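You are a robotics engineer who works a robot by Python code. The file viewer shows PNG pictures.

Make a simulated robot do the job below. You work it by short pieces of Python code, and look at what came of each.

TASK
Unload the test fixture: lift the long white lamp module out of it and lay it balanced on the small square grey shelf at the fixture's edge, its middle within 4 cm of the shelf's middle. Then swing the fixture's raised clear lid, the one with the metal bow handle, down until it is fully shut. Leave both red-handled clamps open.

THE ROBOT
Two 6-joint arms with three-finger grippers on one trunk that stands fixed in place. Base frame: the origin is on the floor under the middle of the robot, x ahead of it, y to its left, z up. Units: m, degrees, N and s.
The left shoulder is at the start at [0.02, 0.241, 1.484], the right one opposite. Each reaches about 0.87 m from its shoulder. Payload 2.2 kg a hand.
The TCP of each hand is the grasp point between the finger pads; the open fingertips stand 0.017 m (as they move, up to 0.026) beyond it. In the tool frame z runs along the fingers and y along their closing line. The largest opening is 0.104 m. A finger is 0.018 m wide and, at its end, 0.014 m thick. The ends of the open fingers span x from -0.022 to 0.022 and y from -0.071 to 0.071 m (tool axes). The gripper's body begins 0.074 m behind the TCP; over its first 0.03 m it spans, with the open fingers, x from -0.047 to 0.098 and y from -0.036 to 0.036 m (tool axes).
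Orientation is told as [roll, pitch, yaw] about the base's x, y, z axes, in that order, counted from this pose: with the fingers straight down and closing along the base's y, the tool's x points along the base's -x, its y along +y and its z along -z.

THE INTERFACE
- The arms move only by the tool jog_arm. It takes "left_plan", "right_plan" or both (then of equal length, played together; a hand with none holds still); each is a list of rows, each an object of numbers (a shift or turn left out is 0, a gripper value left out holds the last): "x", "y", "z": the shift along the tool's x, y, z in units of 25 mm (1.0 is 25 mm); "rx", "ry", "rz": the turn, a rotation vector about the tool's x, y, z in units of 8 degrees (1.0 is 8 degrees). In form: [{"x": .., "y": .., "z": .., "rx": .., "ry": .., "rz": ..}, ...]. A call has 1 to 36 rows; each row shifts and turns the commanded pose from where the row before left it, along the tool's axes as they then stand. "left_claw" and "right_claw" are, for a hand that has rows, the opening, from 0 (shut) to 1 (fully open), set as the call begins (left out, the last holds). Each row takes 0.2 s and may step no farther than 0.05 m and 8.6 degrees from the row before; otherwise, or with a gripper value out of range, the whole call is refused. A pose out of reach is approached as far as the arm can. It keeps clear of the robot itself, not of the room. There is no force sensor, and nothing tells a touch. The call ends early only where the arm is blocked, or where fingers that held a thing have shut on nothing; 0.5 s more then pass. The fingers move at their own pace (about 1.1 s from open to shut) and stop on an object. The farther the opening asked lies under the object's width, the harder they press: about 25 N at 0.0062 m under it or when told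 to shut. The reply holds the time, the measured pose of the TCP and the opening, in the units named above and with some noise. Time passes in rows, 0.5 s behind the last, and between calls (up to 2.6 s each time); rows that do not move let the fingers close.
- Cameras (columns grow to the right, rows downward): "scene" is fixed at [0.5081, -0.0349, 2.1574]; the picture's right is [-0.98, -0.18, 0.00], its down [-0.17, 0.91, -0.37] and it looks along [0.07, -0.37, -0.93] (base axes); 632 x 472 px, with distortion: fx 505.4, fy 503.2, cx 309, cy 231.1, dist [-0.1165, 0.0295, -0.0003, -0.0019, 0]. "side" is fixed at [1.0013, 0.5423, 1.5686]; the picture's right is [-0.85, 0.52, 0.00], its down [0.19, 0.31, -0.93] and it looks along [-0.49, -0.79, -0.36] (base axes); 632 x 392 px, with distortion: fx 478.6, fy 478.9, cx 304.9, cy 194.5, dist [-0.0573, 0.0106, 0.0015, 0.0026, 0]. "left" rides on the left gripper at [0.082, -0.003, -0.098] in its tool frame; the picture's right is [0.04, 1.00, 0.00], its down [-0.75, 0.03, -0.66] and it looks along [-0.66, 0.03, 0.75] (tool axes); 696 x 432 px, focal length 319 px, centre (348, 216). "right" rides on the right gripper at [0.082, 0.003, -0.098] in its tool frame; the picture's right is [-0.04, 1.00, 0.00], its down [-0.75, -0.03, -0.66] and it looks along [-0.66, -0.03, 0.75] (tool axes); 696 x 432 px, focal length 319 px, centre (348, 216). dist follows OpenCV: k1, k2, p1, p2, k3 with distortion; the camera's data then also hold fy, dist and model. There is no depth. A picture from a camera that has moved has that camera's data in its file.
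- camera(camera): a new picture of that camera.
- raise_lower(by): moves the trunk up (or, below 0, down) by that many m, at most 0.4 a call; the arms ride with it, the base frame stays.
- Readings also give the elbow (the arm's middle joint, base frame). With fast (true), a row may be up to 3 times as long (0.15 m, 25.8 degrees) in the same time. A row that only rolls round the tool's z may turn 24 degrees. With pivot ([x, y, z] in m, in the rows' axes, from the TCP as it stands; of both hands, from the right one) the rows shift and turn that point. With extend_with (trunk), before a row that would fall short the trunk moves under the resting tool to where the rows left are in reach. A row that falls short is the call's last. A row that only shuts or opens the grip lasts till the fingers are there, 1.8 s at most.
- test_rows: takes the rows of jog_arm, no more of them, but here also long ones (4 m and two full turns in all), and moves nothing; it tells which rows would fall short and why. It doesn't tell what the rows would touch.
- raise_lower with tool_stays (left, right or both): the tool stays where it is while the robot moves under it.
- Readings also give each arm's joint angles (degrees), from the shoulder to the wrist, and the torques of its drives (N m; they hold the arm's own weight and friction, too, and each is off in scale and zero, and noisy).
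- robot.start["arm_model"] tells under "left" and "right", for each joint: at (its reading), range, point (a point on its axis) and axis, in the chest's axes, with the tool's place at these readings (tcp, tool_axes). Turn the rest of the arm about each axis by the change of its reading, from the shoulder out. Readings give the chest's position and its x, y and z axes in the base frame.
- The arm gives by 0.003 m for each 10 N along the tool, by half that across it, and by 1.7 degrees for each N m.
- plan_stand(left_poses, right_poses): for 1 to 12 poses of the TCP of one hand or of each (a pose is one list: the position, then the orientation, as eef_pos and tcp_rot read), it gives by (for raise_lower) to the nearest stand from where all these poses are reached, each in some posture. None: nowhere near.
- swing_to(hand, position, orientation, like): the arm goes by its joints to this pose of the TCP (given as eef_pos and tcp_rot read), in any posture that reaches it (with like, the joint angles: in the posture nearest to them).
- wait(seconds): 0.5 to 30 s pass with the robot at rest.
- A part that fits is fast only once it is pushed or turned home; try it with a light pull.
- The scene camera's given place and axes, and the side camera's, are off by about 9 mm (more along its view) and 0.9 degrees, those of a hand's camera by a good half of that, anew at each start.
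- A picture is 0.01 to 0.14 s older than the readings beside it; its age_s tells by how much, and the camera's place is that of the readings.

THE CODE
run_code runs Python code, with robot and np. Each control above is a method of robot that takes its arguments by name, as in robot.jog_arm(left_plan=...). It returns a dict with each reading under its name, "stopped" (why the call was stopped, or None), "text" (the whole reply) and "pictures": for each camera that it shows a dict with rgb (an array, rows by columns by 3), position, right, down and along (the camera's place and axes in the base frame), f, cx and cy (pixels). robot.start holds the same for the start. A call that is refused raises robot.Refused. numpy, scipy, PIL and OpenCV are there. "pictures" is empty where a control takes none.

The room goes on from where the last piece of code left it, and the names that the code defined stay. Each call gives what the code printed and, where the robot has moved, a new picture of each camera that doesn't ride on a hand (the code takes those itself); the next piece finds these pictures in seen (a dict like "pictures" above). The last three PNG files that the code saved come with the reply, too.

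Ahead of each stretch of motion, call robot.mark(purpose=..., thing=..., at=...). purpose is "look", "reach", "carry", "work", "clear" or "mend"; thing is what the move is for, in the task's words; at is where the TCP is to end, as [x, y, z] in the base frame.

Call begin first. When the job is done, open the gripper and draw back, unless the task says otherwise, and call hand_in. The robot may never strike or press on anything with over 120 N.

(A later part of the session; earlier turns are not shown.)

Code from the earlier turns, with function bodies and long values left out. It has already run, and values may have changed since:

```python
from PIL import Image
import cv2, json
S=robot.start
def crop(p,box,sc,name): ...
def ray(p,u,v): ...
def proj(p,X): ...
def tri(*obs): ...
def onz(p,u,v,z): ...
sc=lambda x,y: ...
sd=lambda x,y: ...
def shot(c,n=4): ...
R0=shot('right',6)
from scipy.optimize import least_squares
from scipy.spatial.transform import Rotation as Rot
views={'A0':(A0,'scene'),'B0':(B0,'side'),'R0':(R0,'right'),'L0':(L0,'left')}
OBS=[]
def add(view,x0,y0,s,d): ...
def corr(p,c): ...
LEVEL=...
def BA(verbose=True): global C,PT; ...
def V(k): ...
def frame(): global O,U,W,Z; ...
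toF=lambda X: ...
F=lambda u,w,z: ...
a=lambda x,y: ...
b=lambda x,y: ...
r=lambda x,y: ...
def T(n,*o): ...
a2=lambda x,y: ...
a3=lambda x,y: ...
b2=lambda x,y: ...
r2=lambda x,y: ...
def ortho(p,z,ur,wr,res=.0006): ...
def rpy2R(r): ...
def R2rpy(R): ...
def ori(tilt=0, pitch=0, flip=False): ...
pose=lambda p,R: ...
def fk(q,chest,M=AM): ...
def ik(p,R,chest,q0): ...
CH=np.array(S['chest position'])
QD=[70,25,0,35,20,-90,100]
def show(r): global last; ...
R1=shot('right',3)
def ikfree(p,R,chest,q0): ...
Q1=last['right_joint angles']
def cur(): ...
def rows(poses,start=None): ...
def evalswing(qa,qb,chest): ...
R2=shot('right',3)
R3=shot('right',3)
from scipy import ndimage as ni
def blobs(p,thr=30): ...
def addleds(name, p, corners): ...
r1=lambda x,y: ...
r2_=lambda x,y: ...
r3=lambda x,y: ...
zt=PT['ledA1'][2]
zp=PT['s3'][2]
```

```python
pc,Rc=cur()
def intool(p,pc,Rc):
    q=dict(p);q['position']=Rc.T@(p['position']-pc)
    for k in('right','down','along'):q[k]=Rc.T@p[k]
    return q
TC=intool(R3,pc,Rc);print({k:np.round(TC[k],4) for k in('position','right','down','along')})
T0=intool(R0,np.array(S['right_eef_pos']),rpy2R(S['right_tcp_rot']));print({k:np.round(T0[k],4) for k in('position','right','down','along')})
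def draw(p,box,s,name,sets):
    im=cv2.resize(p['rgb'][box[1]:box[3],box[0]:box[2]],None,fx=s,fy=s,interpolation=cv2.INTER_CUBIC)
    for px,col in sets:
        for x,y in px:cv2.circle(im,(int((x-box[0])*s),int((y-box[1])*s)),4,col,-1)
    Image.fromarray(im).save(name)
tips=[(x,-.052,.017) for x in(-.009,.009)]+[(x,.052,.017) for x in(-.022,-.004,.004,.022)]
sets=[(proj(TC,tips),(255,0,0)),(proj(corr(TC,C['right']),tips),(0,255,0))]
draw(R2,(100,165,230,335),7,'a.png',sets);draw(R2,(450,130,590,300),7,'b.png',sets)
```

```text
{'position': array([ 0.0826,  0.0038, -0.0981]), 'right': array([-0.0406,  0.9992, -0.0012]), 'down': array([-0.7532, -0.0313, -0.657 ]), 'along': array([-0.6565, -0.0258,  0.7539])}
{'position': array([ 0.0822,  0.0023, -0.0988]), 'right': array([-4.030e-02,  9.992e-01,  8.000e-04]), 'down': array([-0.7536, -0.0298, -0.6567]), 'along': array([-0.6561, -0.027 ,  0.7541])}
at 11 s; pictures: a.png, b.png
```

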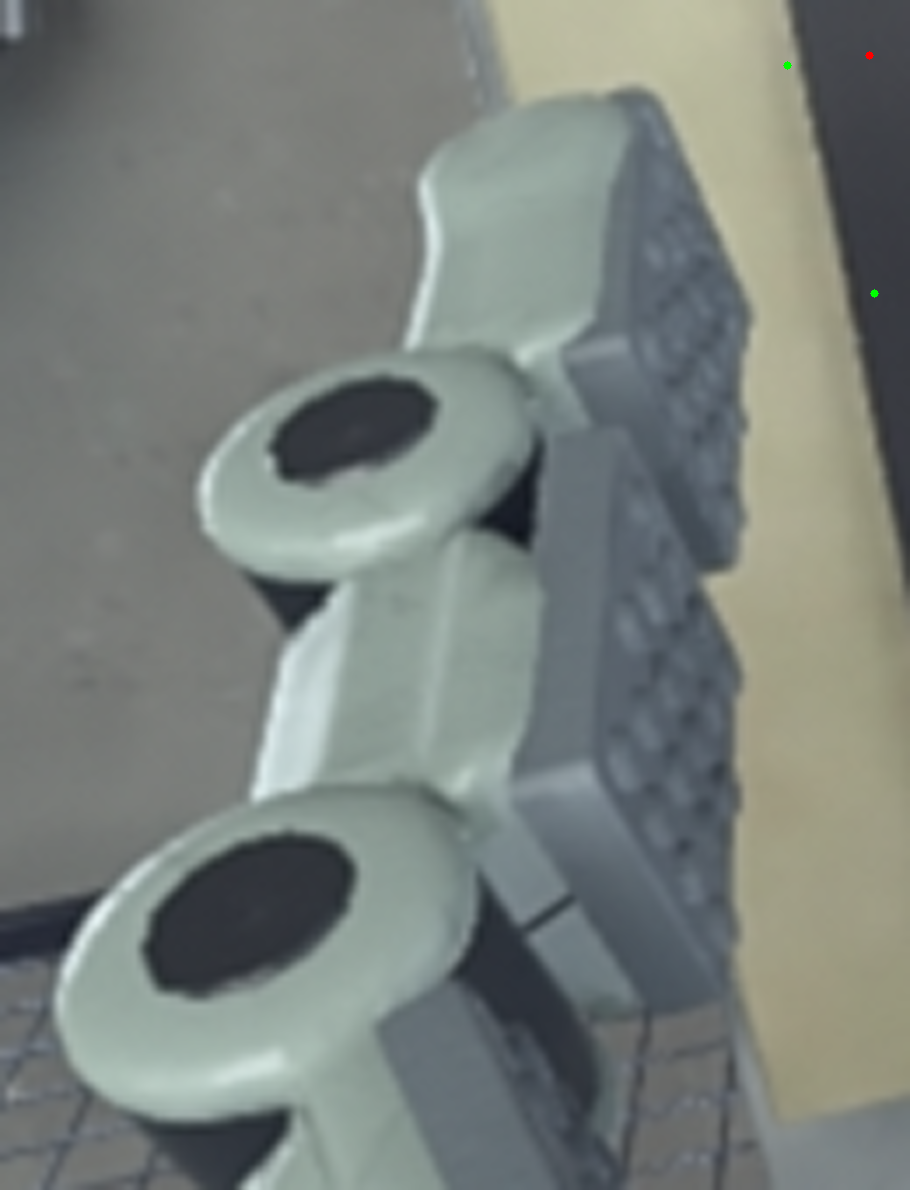

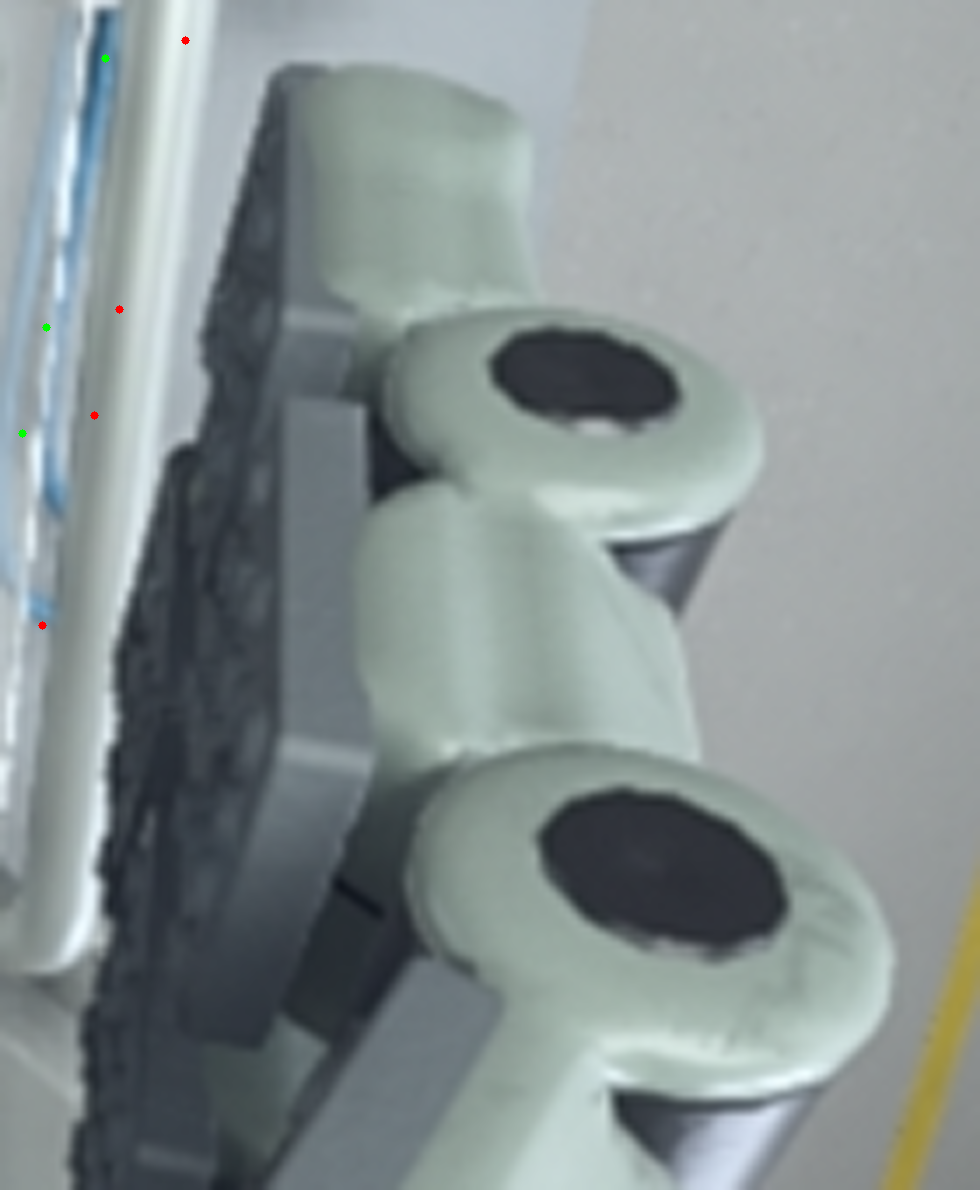

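```python
def shot(c,n=4):
    global last
    rs=[robot.camera(camera=c) for _ in range(n)];ps=[r['pictures'][c] for r in rs]
    p=dict(ps[-1]);p['rgb']=np.mean([q['rgb'].astype(float) for q in ps],0).round().astype(np.uint8)
    for k in('position','right','down','along'):p[k]=np.mean([q[k] for q in ps],0)
    if 'right_eef_pos' in rs[0]:
        last=dict(rs[-1])
        for k in('right_eef_pos','right_tcp_rot','right_grip_width','right_joint torques'):last[k]=np.mean([r[k] for r in rs],0)
        p['tcp']=cur();p['tau']=last['right_joint torques'];p['grip']=last['right_grip_width']
    return p
from scipy.spatial.transform import Slerp
from scipy.interpolate import PchipInterpolator
def path(wps,step=.02,ang=5,nmin=3,start=None):
    wps=[start or cur()]+list(wps);Ps=np.array([w[0] for w in wps]);Rs=Rot.from_matrix([w[1] for w in wps])
    d=np.maximum(np.linalg.norm(np.diff(Ps,axis=0),axis=1)/step,np.degrees((Rs[:-1].inv()*Rs[1:]).magnitude())/ang)
    s=np.r_[0,np.cumsum(d)];n=int(max(nmin,np.ceil(s[-1]*1.3)))
    t=np.arange(1,n+1)/n;t=(.4*t+.6*(3*t*t-2*t**3))*s[-1];t[-1]=s[-1]
    return list(zip(PchipInterpolator(s,Ps)(t),Slerp(s,Rs)(t).as_matrix()))
def go(poses,claw=None,test=True,**kw):
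    rw=rows(poses)
    if test:
        tx=robot.test_rows(right_plan=rw)['text'];print(len(rw),tx)
        if 'would fall short' in tx:return
    if claw is not None:kw['right_claw']=claw
    show(robot.jog_arm(right_plan=rw,**kw))
x=shot('right',4);print('tcp' in x)
RG=ori(4.5,14,True)
pre=F(-.01,.001,.995)-.023*RG[:,2]
go(path([(pre,RG)],step=.015,ang=3,nmin=8),claw=.66)
R4=shot('right',6);crop(R4,(0,0,696,432),2,'a.png')
B4=shot('side',4);crop(B4,(130,130,290,310),7,'b.png')
```

```text
False
8 every row is in reach
stopped None t 12.9 F [-0.016   0.0011  1.0164] [4.4, 14.0, -133.7] grip 0.0684 
 q [72.0, 28.8, 0.0, 33.4, 21.7, -96.1, 111.8] tau [23.79, 2.86, -0.2, 7.66, 0.23, 0.37, -0.06] chest [0.0103, 0.0, 1.2457]
at 13 s; pictures: scene, side, a.png, b.png
```

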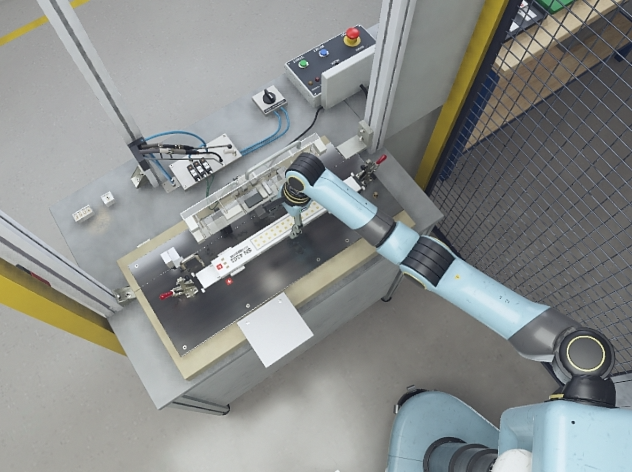

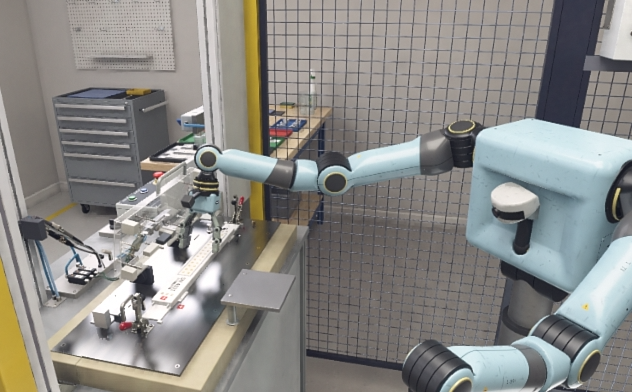

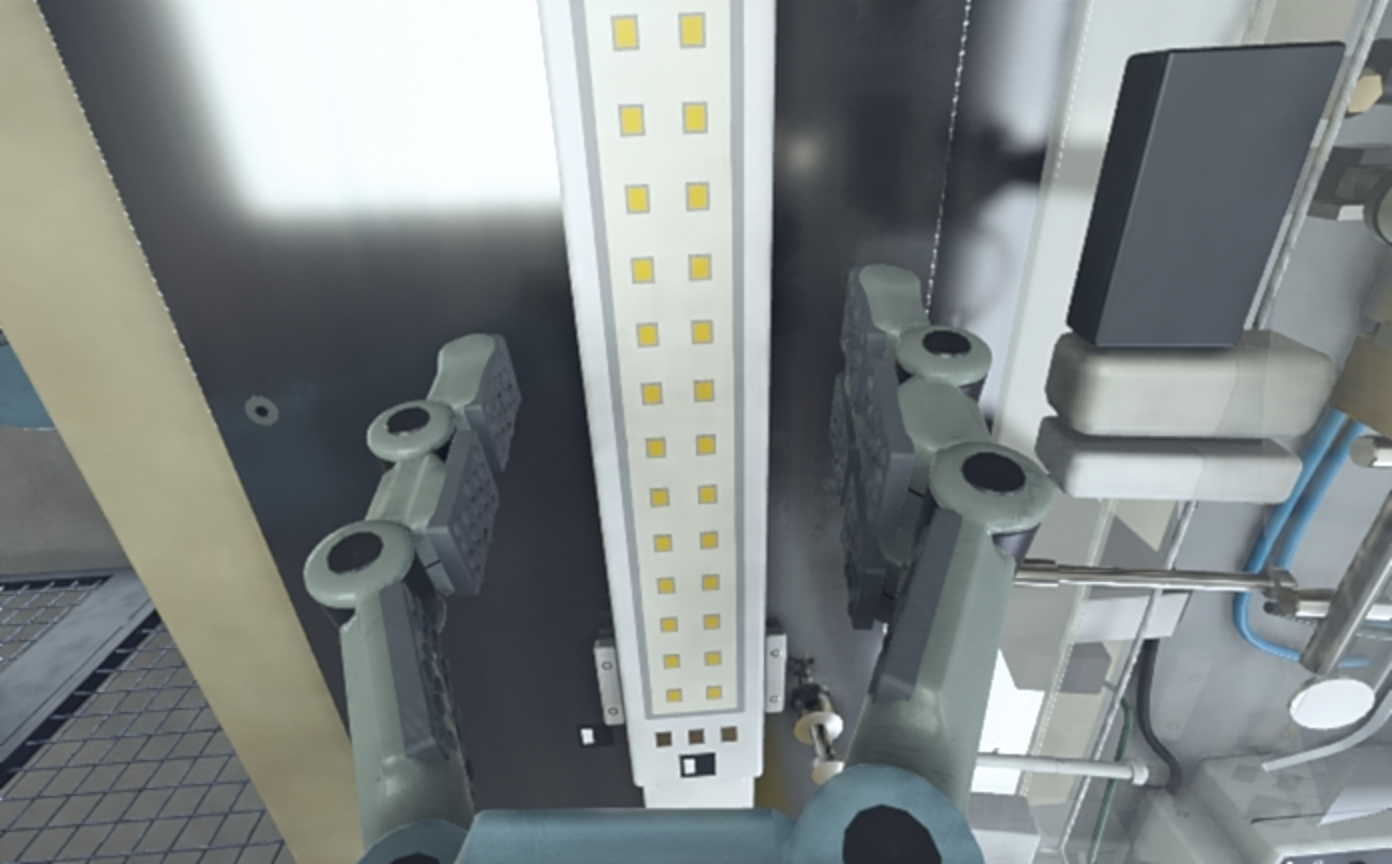

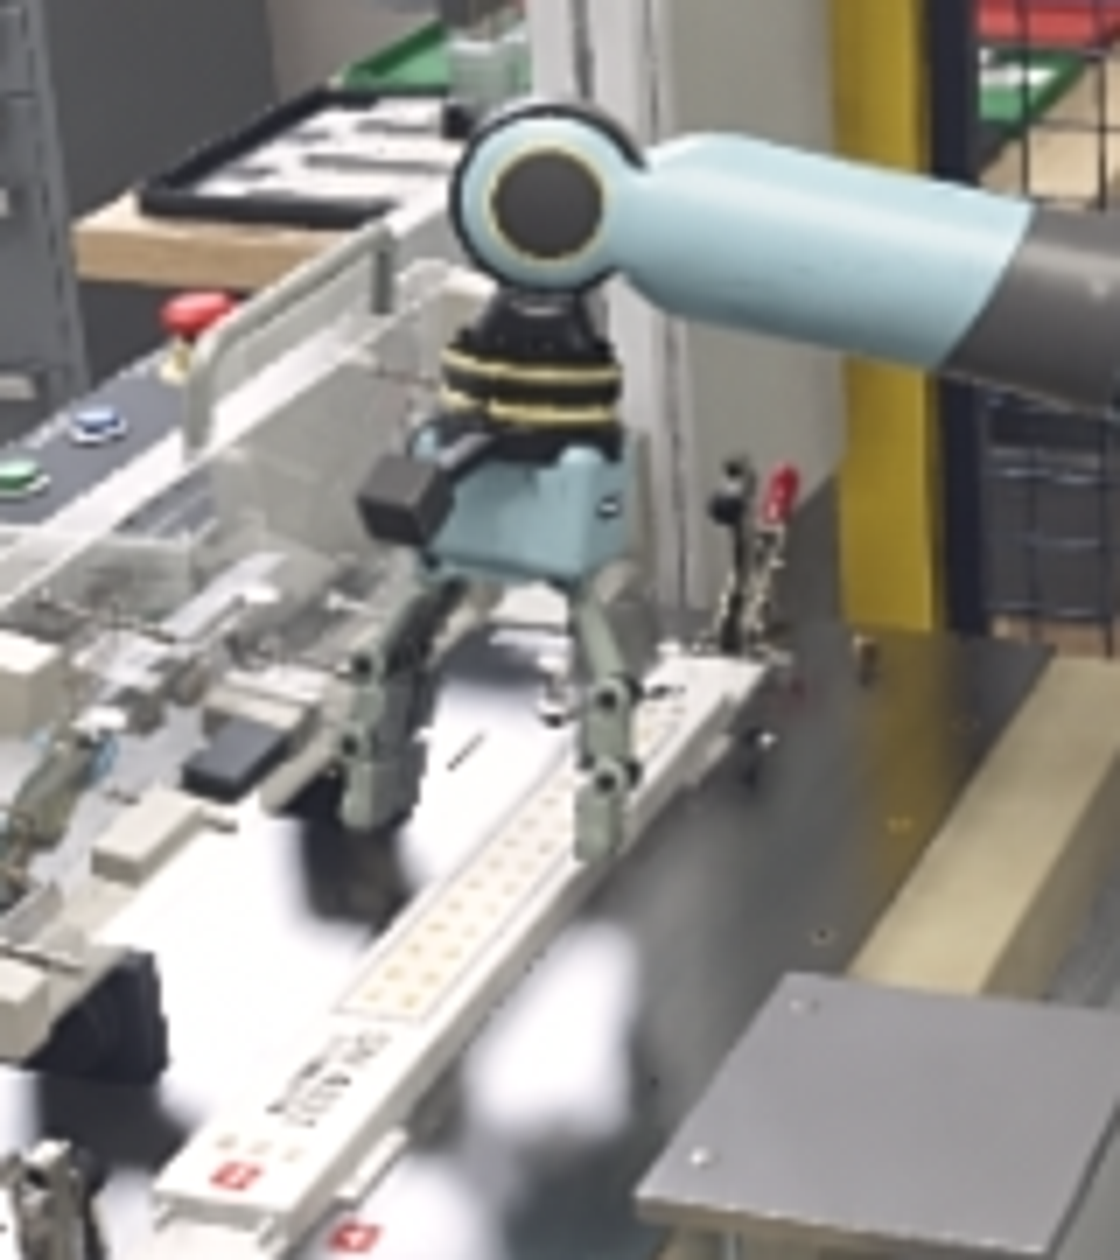

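```python
addleds('R4',R4,{(1,1):(692,30),(2,1):(625,33),(1,13):(713,693),(2,13):(673,695)})
add('R4',0,0,2,dict(s3=(261.5,410.5),km=(698,765),padB=(696,736.5)))
BA(False);frame()
for n in['s3','s4','ledA1','ledA2','led1_6','led2_6','ledB1','ledB2','sh1','sh3']:print(n,toF(PT[n]))
TC=dict(TC);TC['position']=np.array([.0823,.003,-.0983]);TCc=corr(TC,C['right'])
def onx(u,v,x):
    o,d=ray(TCc,u,v);return (o+d*(x-o[0])/d[0]).round(4)
print('open',onx(100+650/7,165+88/7,.009),onx(100+750/7,165+312/7,-.009),onx(450+277/7,130+65/7,.022))
print('.068',onx(249,168,.009),onx(260.5,198,-.009),onx(426,133.5,.022))
```

```text
R4 12
rms 0.16175066676056693 []
scene [ 1.7 -2.7 -4.8] [0.23 0.06 0.2 ]
side [5.2 1.1 0.7] [-0.12  0.09  0.21]
right [ 5.9 -0.4 -1.9] [-0.24 -0.29 -0.25]
left [ 0.3 -0.3 -1.8] [-0.11 -0.35  0.1 ]
U [0.70478776 0.70941822 0.        ] 45.18759976218689 O [ 0.66559467 -0.50654638  0.        ]
s3 [-0.0331  0.1196  0.9594]
s4 [-0.1231  0.1197  0.9592]
ledA1 [ 0.0711 -0.0075  0.9762]
ledA2 [0.0712 0.0065 0.9762]
led1_6 [-0.0277 -0.0074  0.9761]
led2_6 [-0.0277  0.0066  0.9761]
ledB1 [-0.143  -0.0073  0.9762]
ledB2 [-0.1431  0.0067  0.9761]
sh1 [0.2224 0.1556 1.0193]
sh3 [0.0922 0.2784 1.0191]
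open [ 0.009  -0.0607  0.013 ] [-0.009  -0.0607  0.0132] [0.022  0.0609 0.0136]
.068 [ 0.009  -0.0381  0.0191] [-0.009  -0.0374  0.0208] [0.022  0.0375 0.0202]
at 13 s; pictures: none, as the robot has not moved
```

```python
YAW=np.degrees(np.arctan2(U[1],U[0]));RG=ori(4.5,14,True)
pg=F(-.013,.001,.9872)
robot.mark(purpose='reach',thing='long white lamp module',at=[float(x) for x in pg])
go(path([(pg,RG)],step=.008,nmin=5))
if last['stopped'] is None and abs(last['right_eef_pos'][2]-pg[2])<.003:
    show(robot.jog_arm(right_plan=[{}],right_claw=.36))
R5=shot('right',4);crop(R5,(0,0,696,432),2,'a.png');G5=cur()
B5=shot('side',3);crop(B5,(130,130,290,310),7,'b.png')
```

```text
5 every row is in reach
stopped None t 14.1 F [-0.012   0.0035  0.988 ] [4.4, 14.0, -133.7] grip 0.0684 
 q [70.0, 28.2, 0.0, 31.9, 22.2, -92.6, 111.5] tau [23.73, 3.53, -0.08, 8.49, 0.5, 0.35, 0.05] chest [0.0104, -0.0001, 1.2457]
stopped None t 14.9 F [-0.0121  0.0015  0.9885] [4.5, 14.0, -133.7] grip 0.05 
 q [70.2, 28.3, 0.0, 31.6, 22.1, -92.5, 111.4] tau [23.19, 3.3, -0.27, 7.87, 0.35, 0.42, 0.04] chest [0.0102, 0.0002, 1.2457]
at 15 s; pictures: scene, side, a.png, b.png
```

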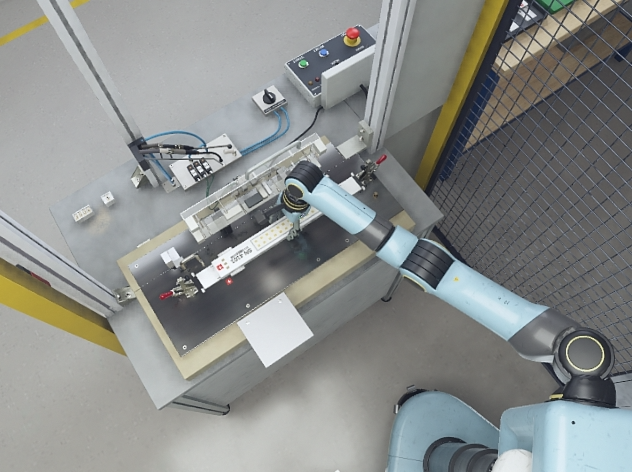

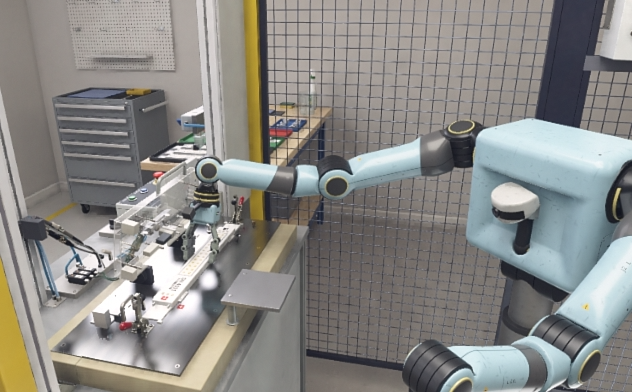

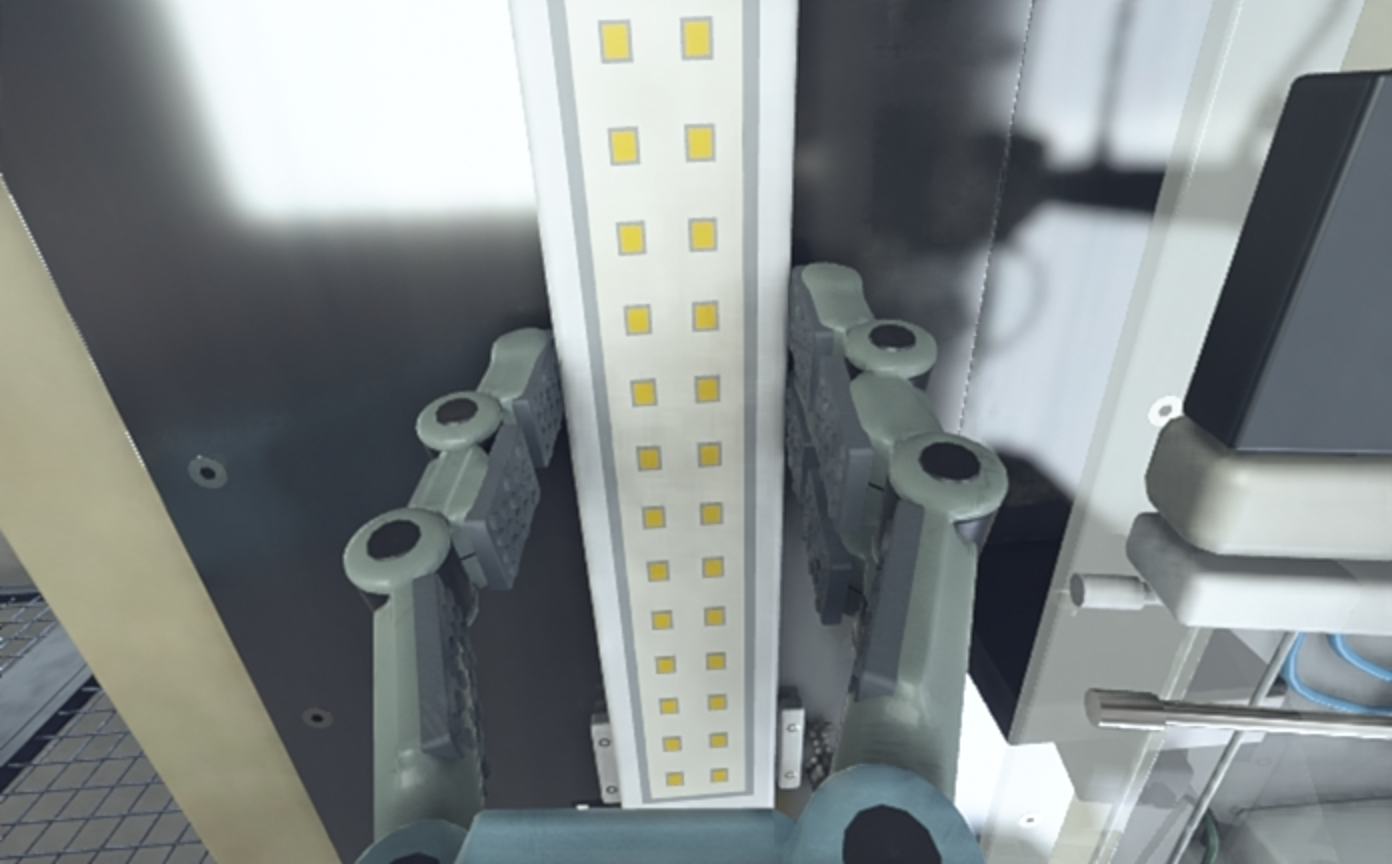

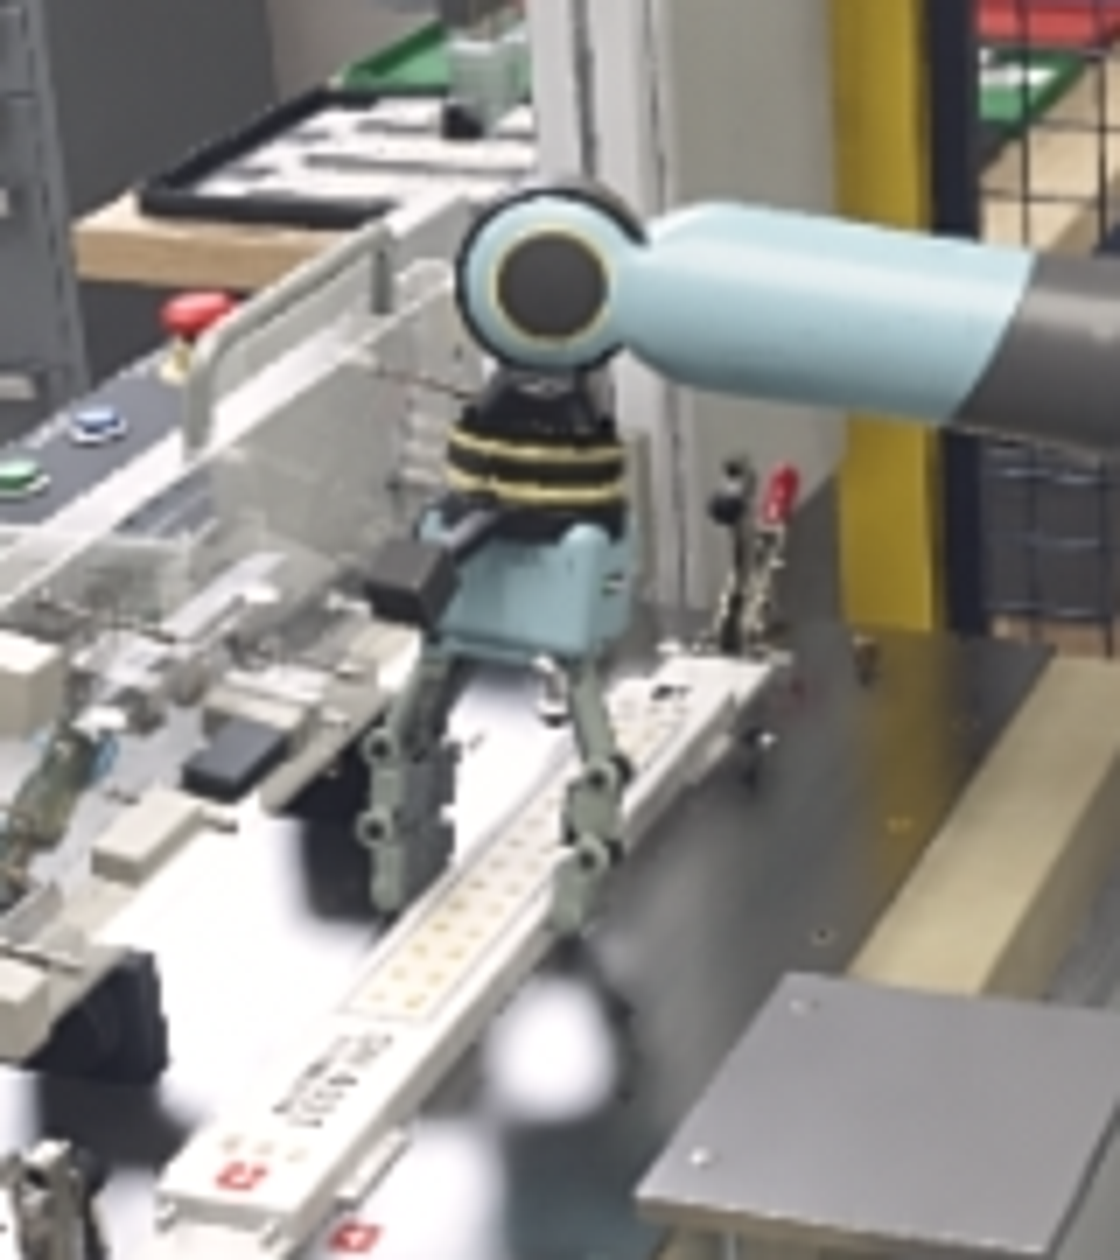

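```python
SH=np.mean([PT[f'sh{i}'] for i in(1,2,3,4)],0);print(toF(SH))
def ikc(p,R,q0,dz=0):
    A=np.array(last['chest axes']).T;c=np.array(last['chest position'])+[0,0,dz]
    q,e=ik(A.T@(p-c),A.T@R,np.zeros(3),q0);pts=[A@x+c for x in fk(q,np.zeros(3))[2]]
    return q,e,pts
ps=SH+(G5[0]-F(0,0,.9594))
for dz in(0,.05,.09):
    for h in(0,.03):
        q,e,pts=ikc(ps+Z*h,RG,last['right_joint angles'],dz);print(dz,h,q.round(0),round(e,1),toF(pts[3]))
```

```text
[0.1572 0.2168 1.0191]
0 0 [  52.    6.    0.   83.   14. -115.  139.] 22.6 [-0.0864  0.4165  1.0468]
0 0.03 [  54.    6.    0.   83.   16. -115.  139.] 34.8 [-0.0838  0.4086  1.0584]
0.05 0 [  49.    5.    0.   82.   12. -115.  138.] 0.5 [-0.0907  0.4284  1.0808]
0.05 0.03 [  50.    5.    0.   83.   13. -115.  138.] 14.0 [-0.0881  0.4214  1.0899]
0.09 0 [  45.    5.    0.   81.   11. -110.  137.] 0.0 [-0.1     0.4385  1.1046]
0.09 0.03 [  48.    5.    0.   82.   12. -114.  137.] 0.0 [-0.093   0.4309  1.1165]
at 15 s; pictures: none, as the robot has not moved
```

```python
robot.mark(purpose='carry',thing='long white lamp module',at=[float(x) for x in ps])
show(robot.raise_lower(by=0.10))
R6=shot('right',4);crop(R6,(0,0,696,432),2,'a.png')
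B6=shot('side',4);crop(B6,(110,130,310,340),6,'b.png')
A6=shot('scene',4);crop(A6,(170,130,400,320),6,'c.png')
```

```text
stopped None t 16.7 F [-0.0108  0.0025  1.0855] [4.8, 14.5, -133.8] grip 0.05 
 q [71.3, 27.7, 0.0, 26.1, 20.9, -89.5, 110.2] tau [25.09, 3.02, -0.67, 8.79, 0.4, 0.4, 0.0] chest [0.0041, 0.0013, 1.3454]
at 17 s; pictures: scene, side, a.png, b.png, c.png
```

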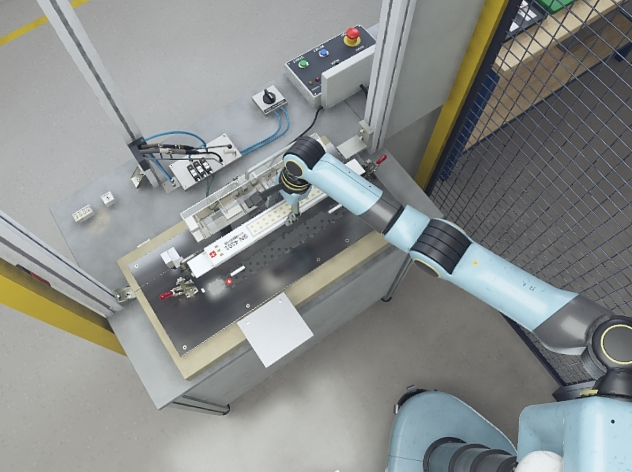

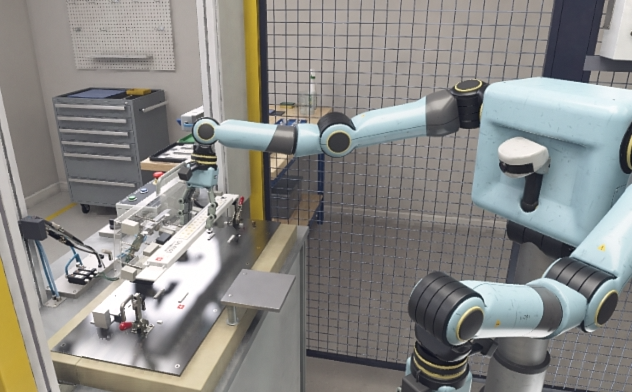

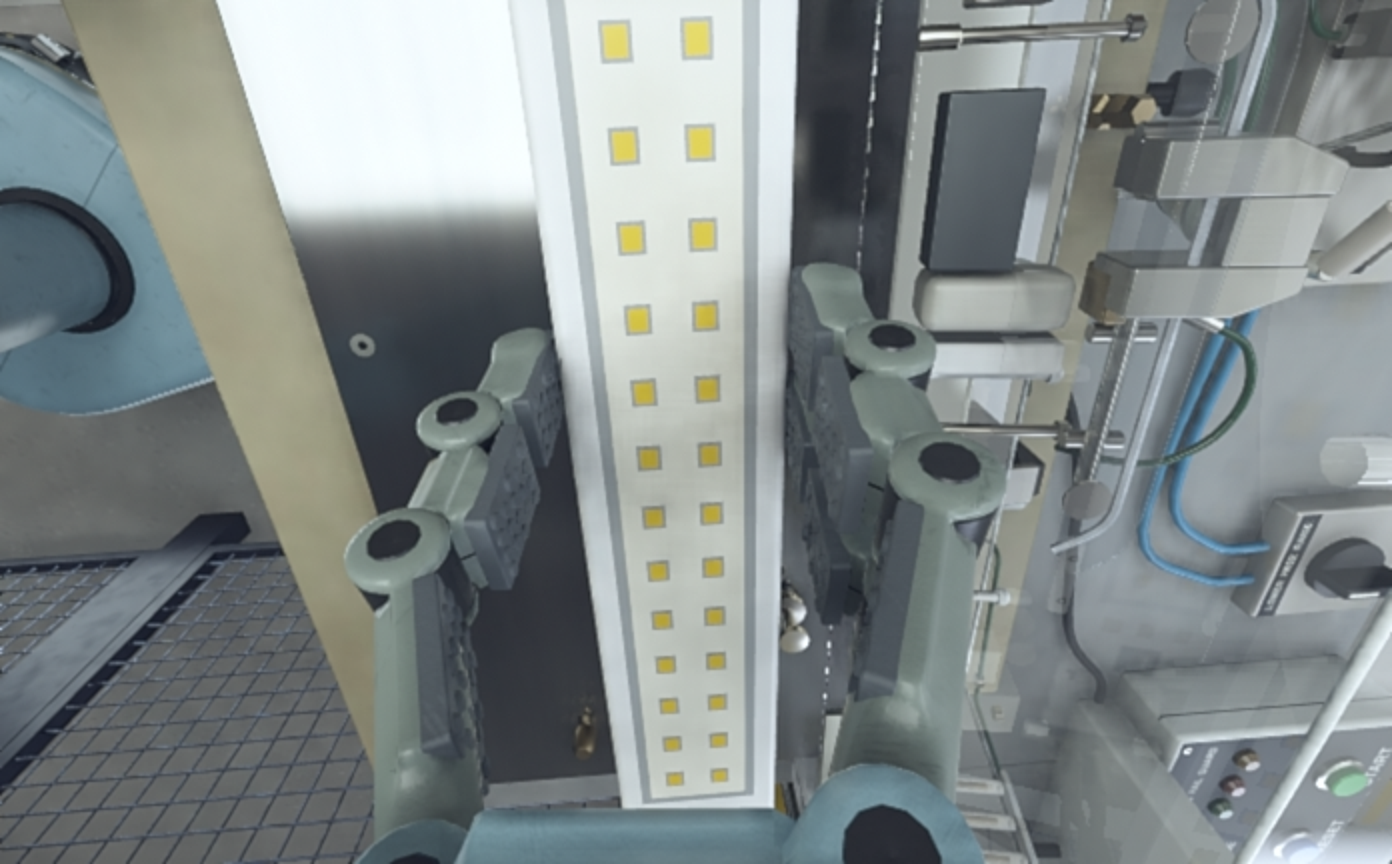

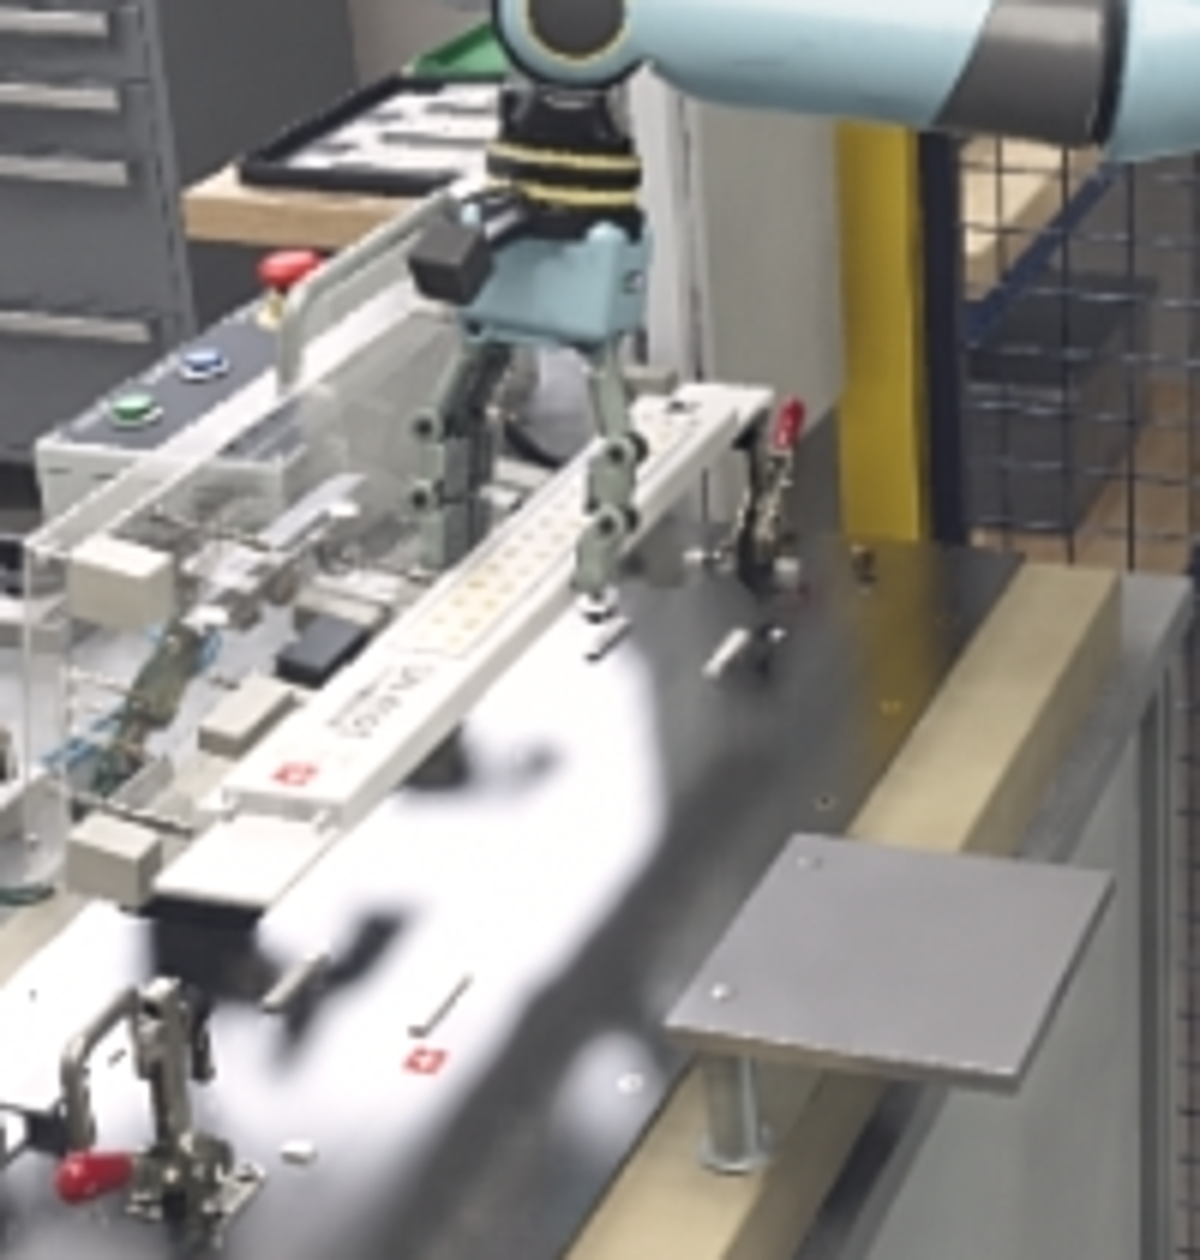

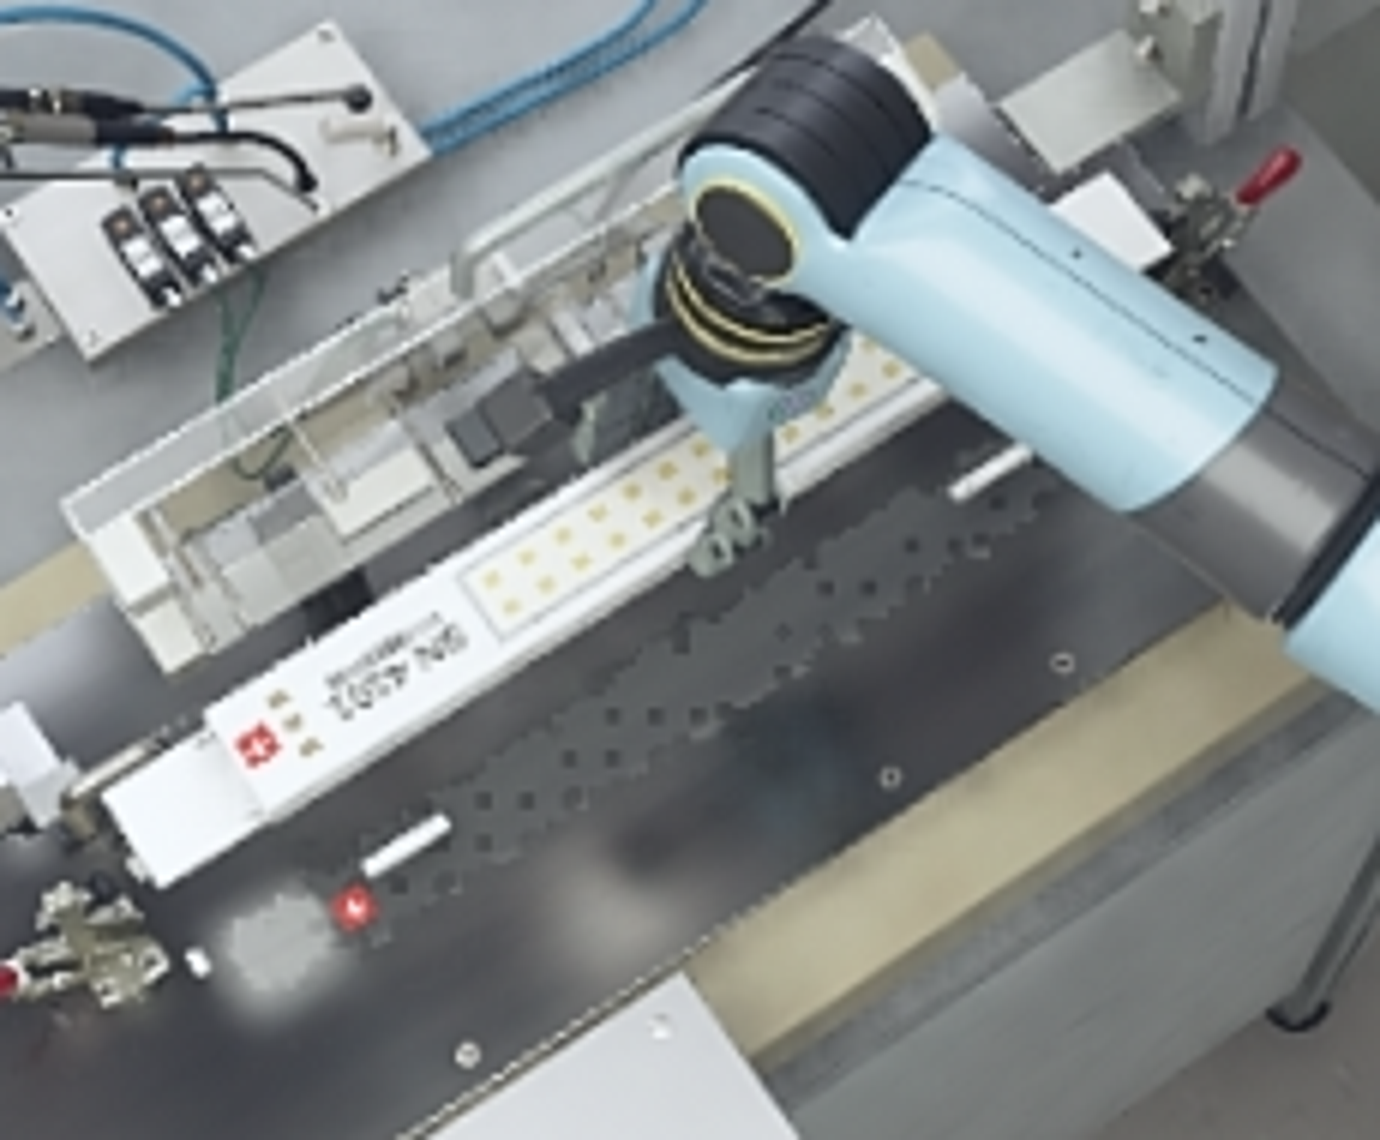

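```python
def modpose(p,corners):
    B=blobs(p);H,_=cv2.findHomography(np.array(list(corners),float),np.array(list(corners.values()),float)/2);X=[];x=[]
    for j in(1,2):
        for i in range(14):
            h=H@[j,i,1];h=h[:2]/h[2];d=np.linalg.norm(B-h,axis=1)
            if d.min()<2.5:X.append([.0711-.2142*i/13,-.007 if j==1 else .007,.0168]);x.append(B[d.argmin()])
    q=corr(p,C['right']);X=np.array(X);M=np.array([U,W,Z]).T
    f=lambda z:(proj(q,O+(Rot.from_rotvec(z[3:]).apply(X)+z[:3])@M.T)-x).ravel()
    s=least_squares(f,np.r_[toF(cur()[0])+[.01,0,-.03],0,0,0],loss='soft_l1',f_scale=.3)
    print('module bottom centre',s.x[:3].round(4),'rot uwz',np.degrees(s.x[3:]).round(2),len(X),np.std(s.fun).round(2));return s.x
CN={(1,1):(696,37),(2,1):(616,41),(1,13):(719,775),(2,13):(674,779)}
m5=modpose(R5,CN);m6=modpose(R6,CN)
Mx=np.array([U,W,Z]).T
pc,Rc=cur();off=Rc.T@(F(*m6[:3])-pc)
dr=-m6[3:].copy();dr[0]=np.clip(dr[0],-.09,.09)
RP=Rot.from_rotvec(Mx@dr).as_matrix()@Rc;ps=SH-RP@off
print(toF(ps),R2rpy(RP))
pl=path([(F(.003,.06,1.088),Rc),(F(.09,.165,1.082),Slerp([0,1],Rot.from_matrix([Rc,RP]))(.6).as_matrix()),(ps+Z*.014,RP)],step=.022)
print([ikc(*x,last['right_joint angles'])[0][5].round() for x in pl])
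print(robot.test_rows(right_plan=rows(pl+[(ps,RP)]))['text'])
```

```text
module bottom centre [ 9.000e-04 -7.000e-04  9.588e-01] rot uwz [-0.08  0.01 -0.04] 18 0.04
module bottom centre [7.000e-04 3.000e-04 1.057e+00] rot uwz [-0.09 -0.31 -0.11] 18 0.05
[0.1458 0.2189 1.0477] [   4.70050936   14.19633073 -133.71154385]
[np.float64(-92.0), np.float64(-96.0), np.float64(-99.0), np.float64(-101.0), np.float64(-103.0), np.float64(-105.0), np.float64(-106.0), np.float64(-107.0), np.float64(-109.0), np.float64(-110.0), np.float64(-110.0), np.float64(-111.0), np.float64(-111.0), np.float64(-111.0), np.float64(-110.0), np.float64(-110.0), np.float64(-110.0)]
every row is in reach
at 17 s; pictures: scene, side
```

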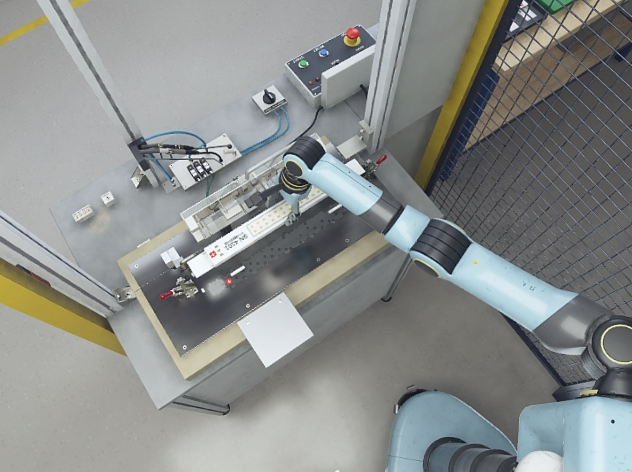

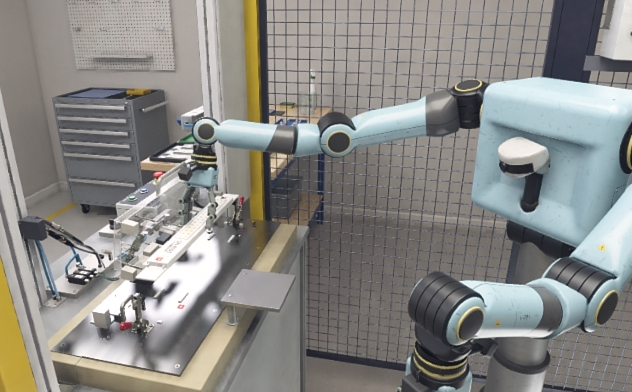

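```python
robot.mark(purpose='carry',thing='long white lamp module',at=[float(x) for x in ps])
pl=path([(F(.003,.06,1.088),Rc),(F(.09,.165,1.082),RP),(ps+Z*.02-.004*U-.004*W,RP),(ps+Z*.009,RP)],step=.022)+[(ps+Z*h,RP) for h in(.0045,.0015,0)]
go(pl)
R7=shot('right',4);crop(R7,(0,0,696,432),2,'a.png');m7=modpose(R7,CN)
B7=shot('side',4);crop(B7,(170,190,350,392),6,'b.png')
```

```text
20 every row is in reach
stopped None t 21.0 F [0.1449 0.2188 1.0493] [4.6, 13.9, -133.7] grip 0.05 
 q [43.4, 4.5, 0.0, 78.8, 11.2, -108.5, 136.5] tau [22.09, 0.4, -0.25, 7.1, -0.03, 0.55, -0.01] chest [0.0033, -0.0007, 1.3459]
module bottom centre [0.1564 0.2167 1.0212] rot uwz [ 0.06  0.01 -0.09] 19 0.03
at 21 s; pictures: scene, side, a.png, b.png
```

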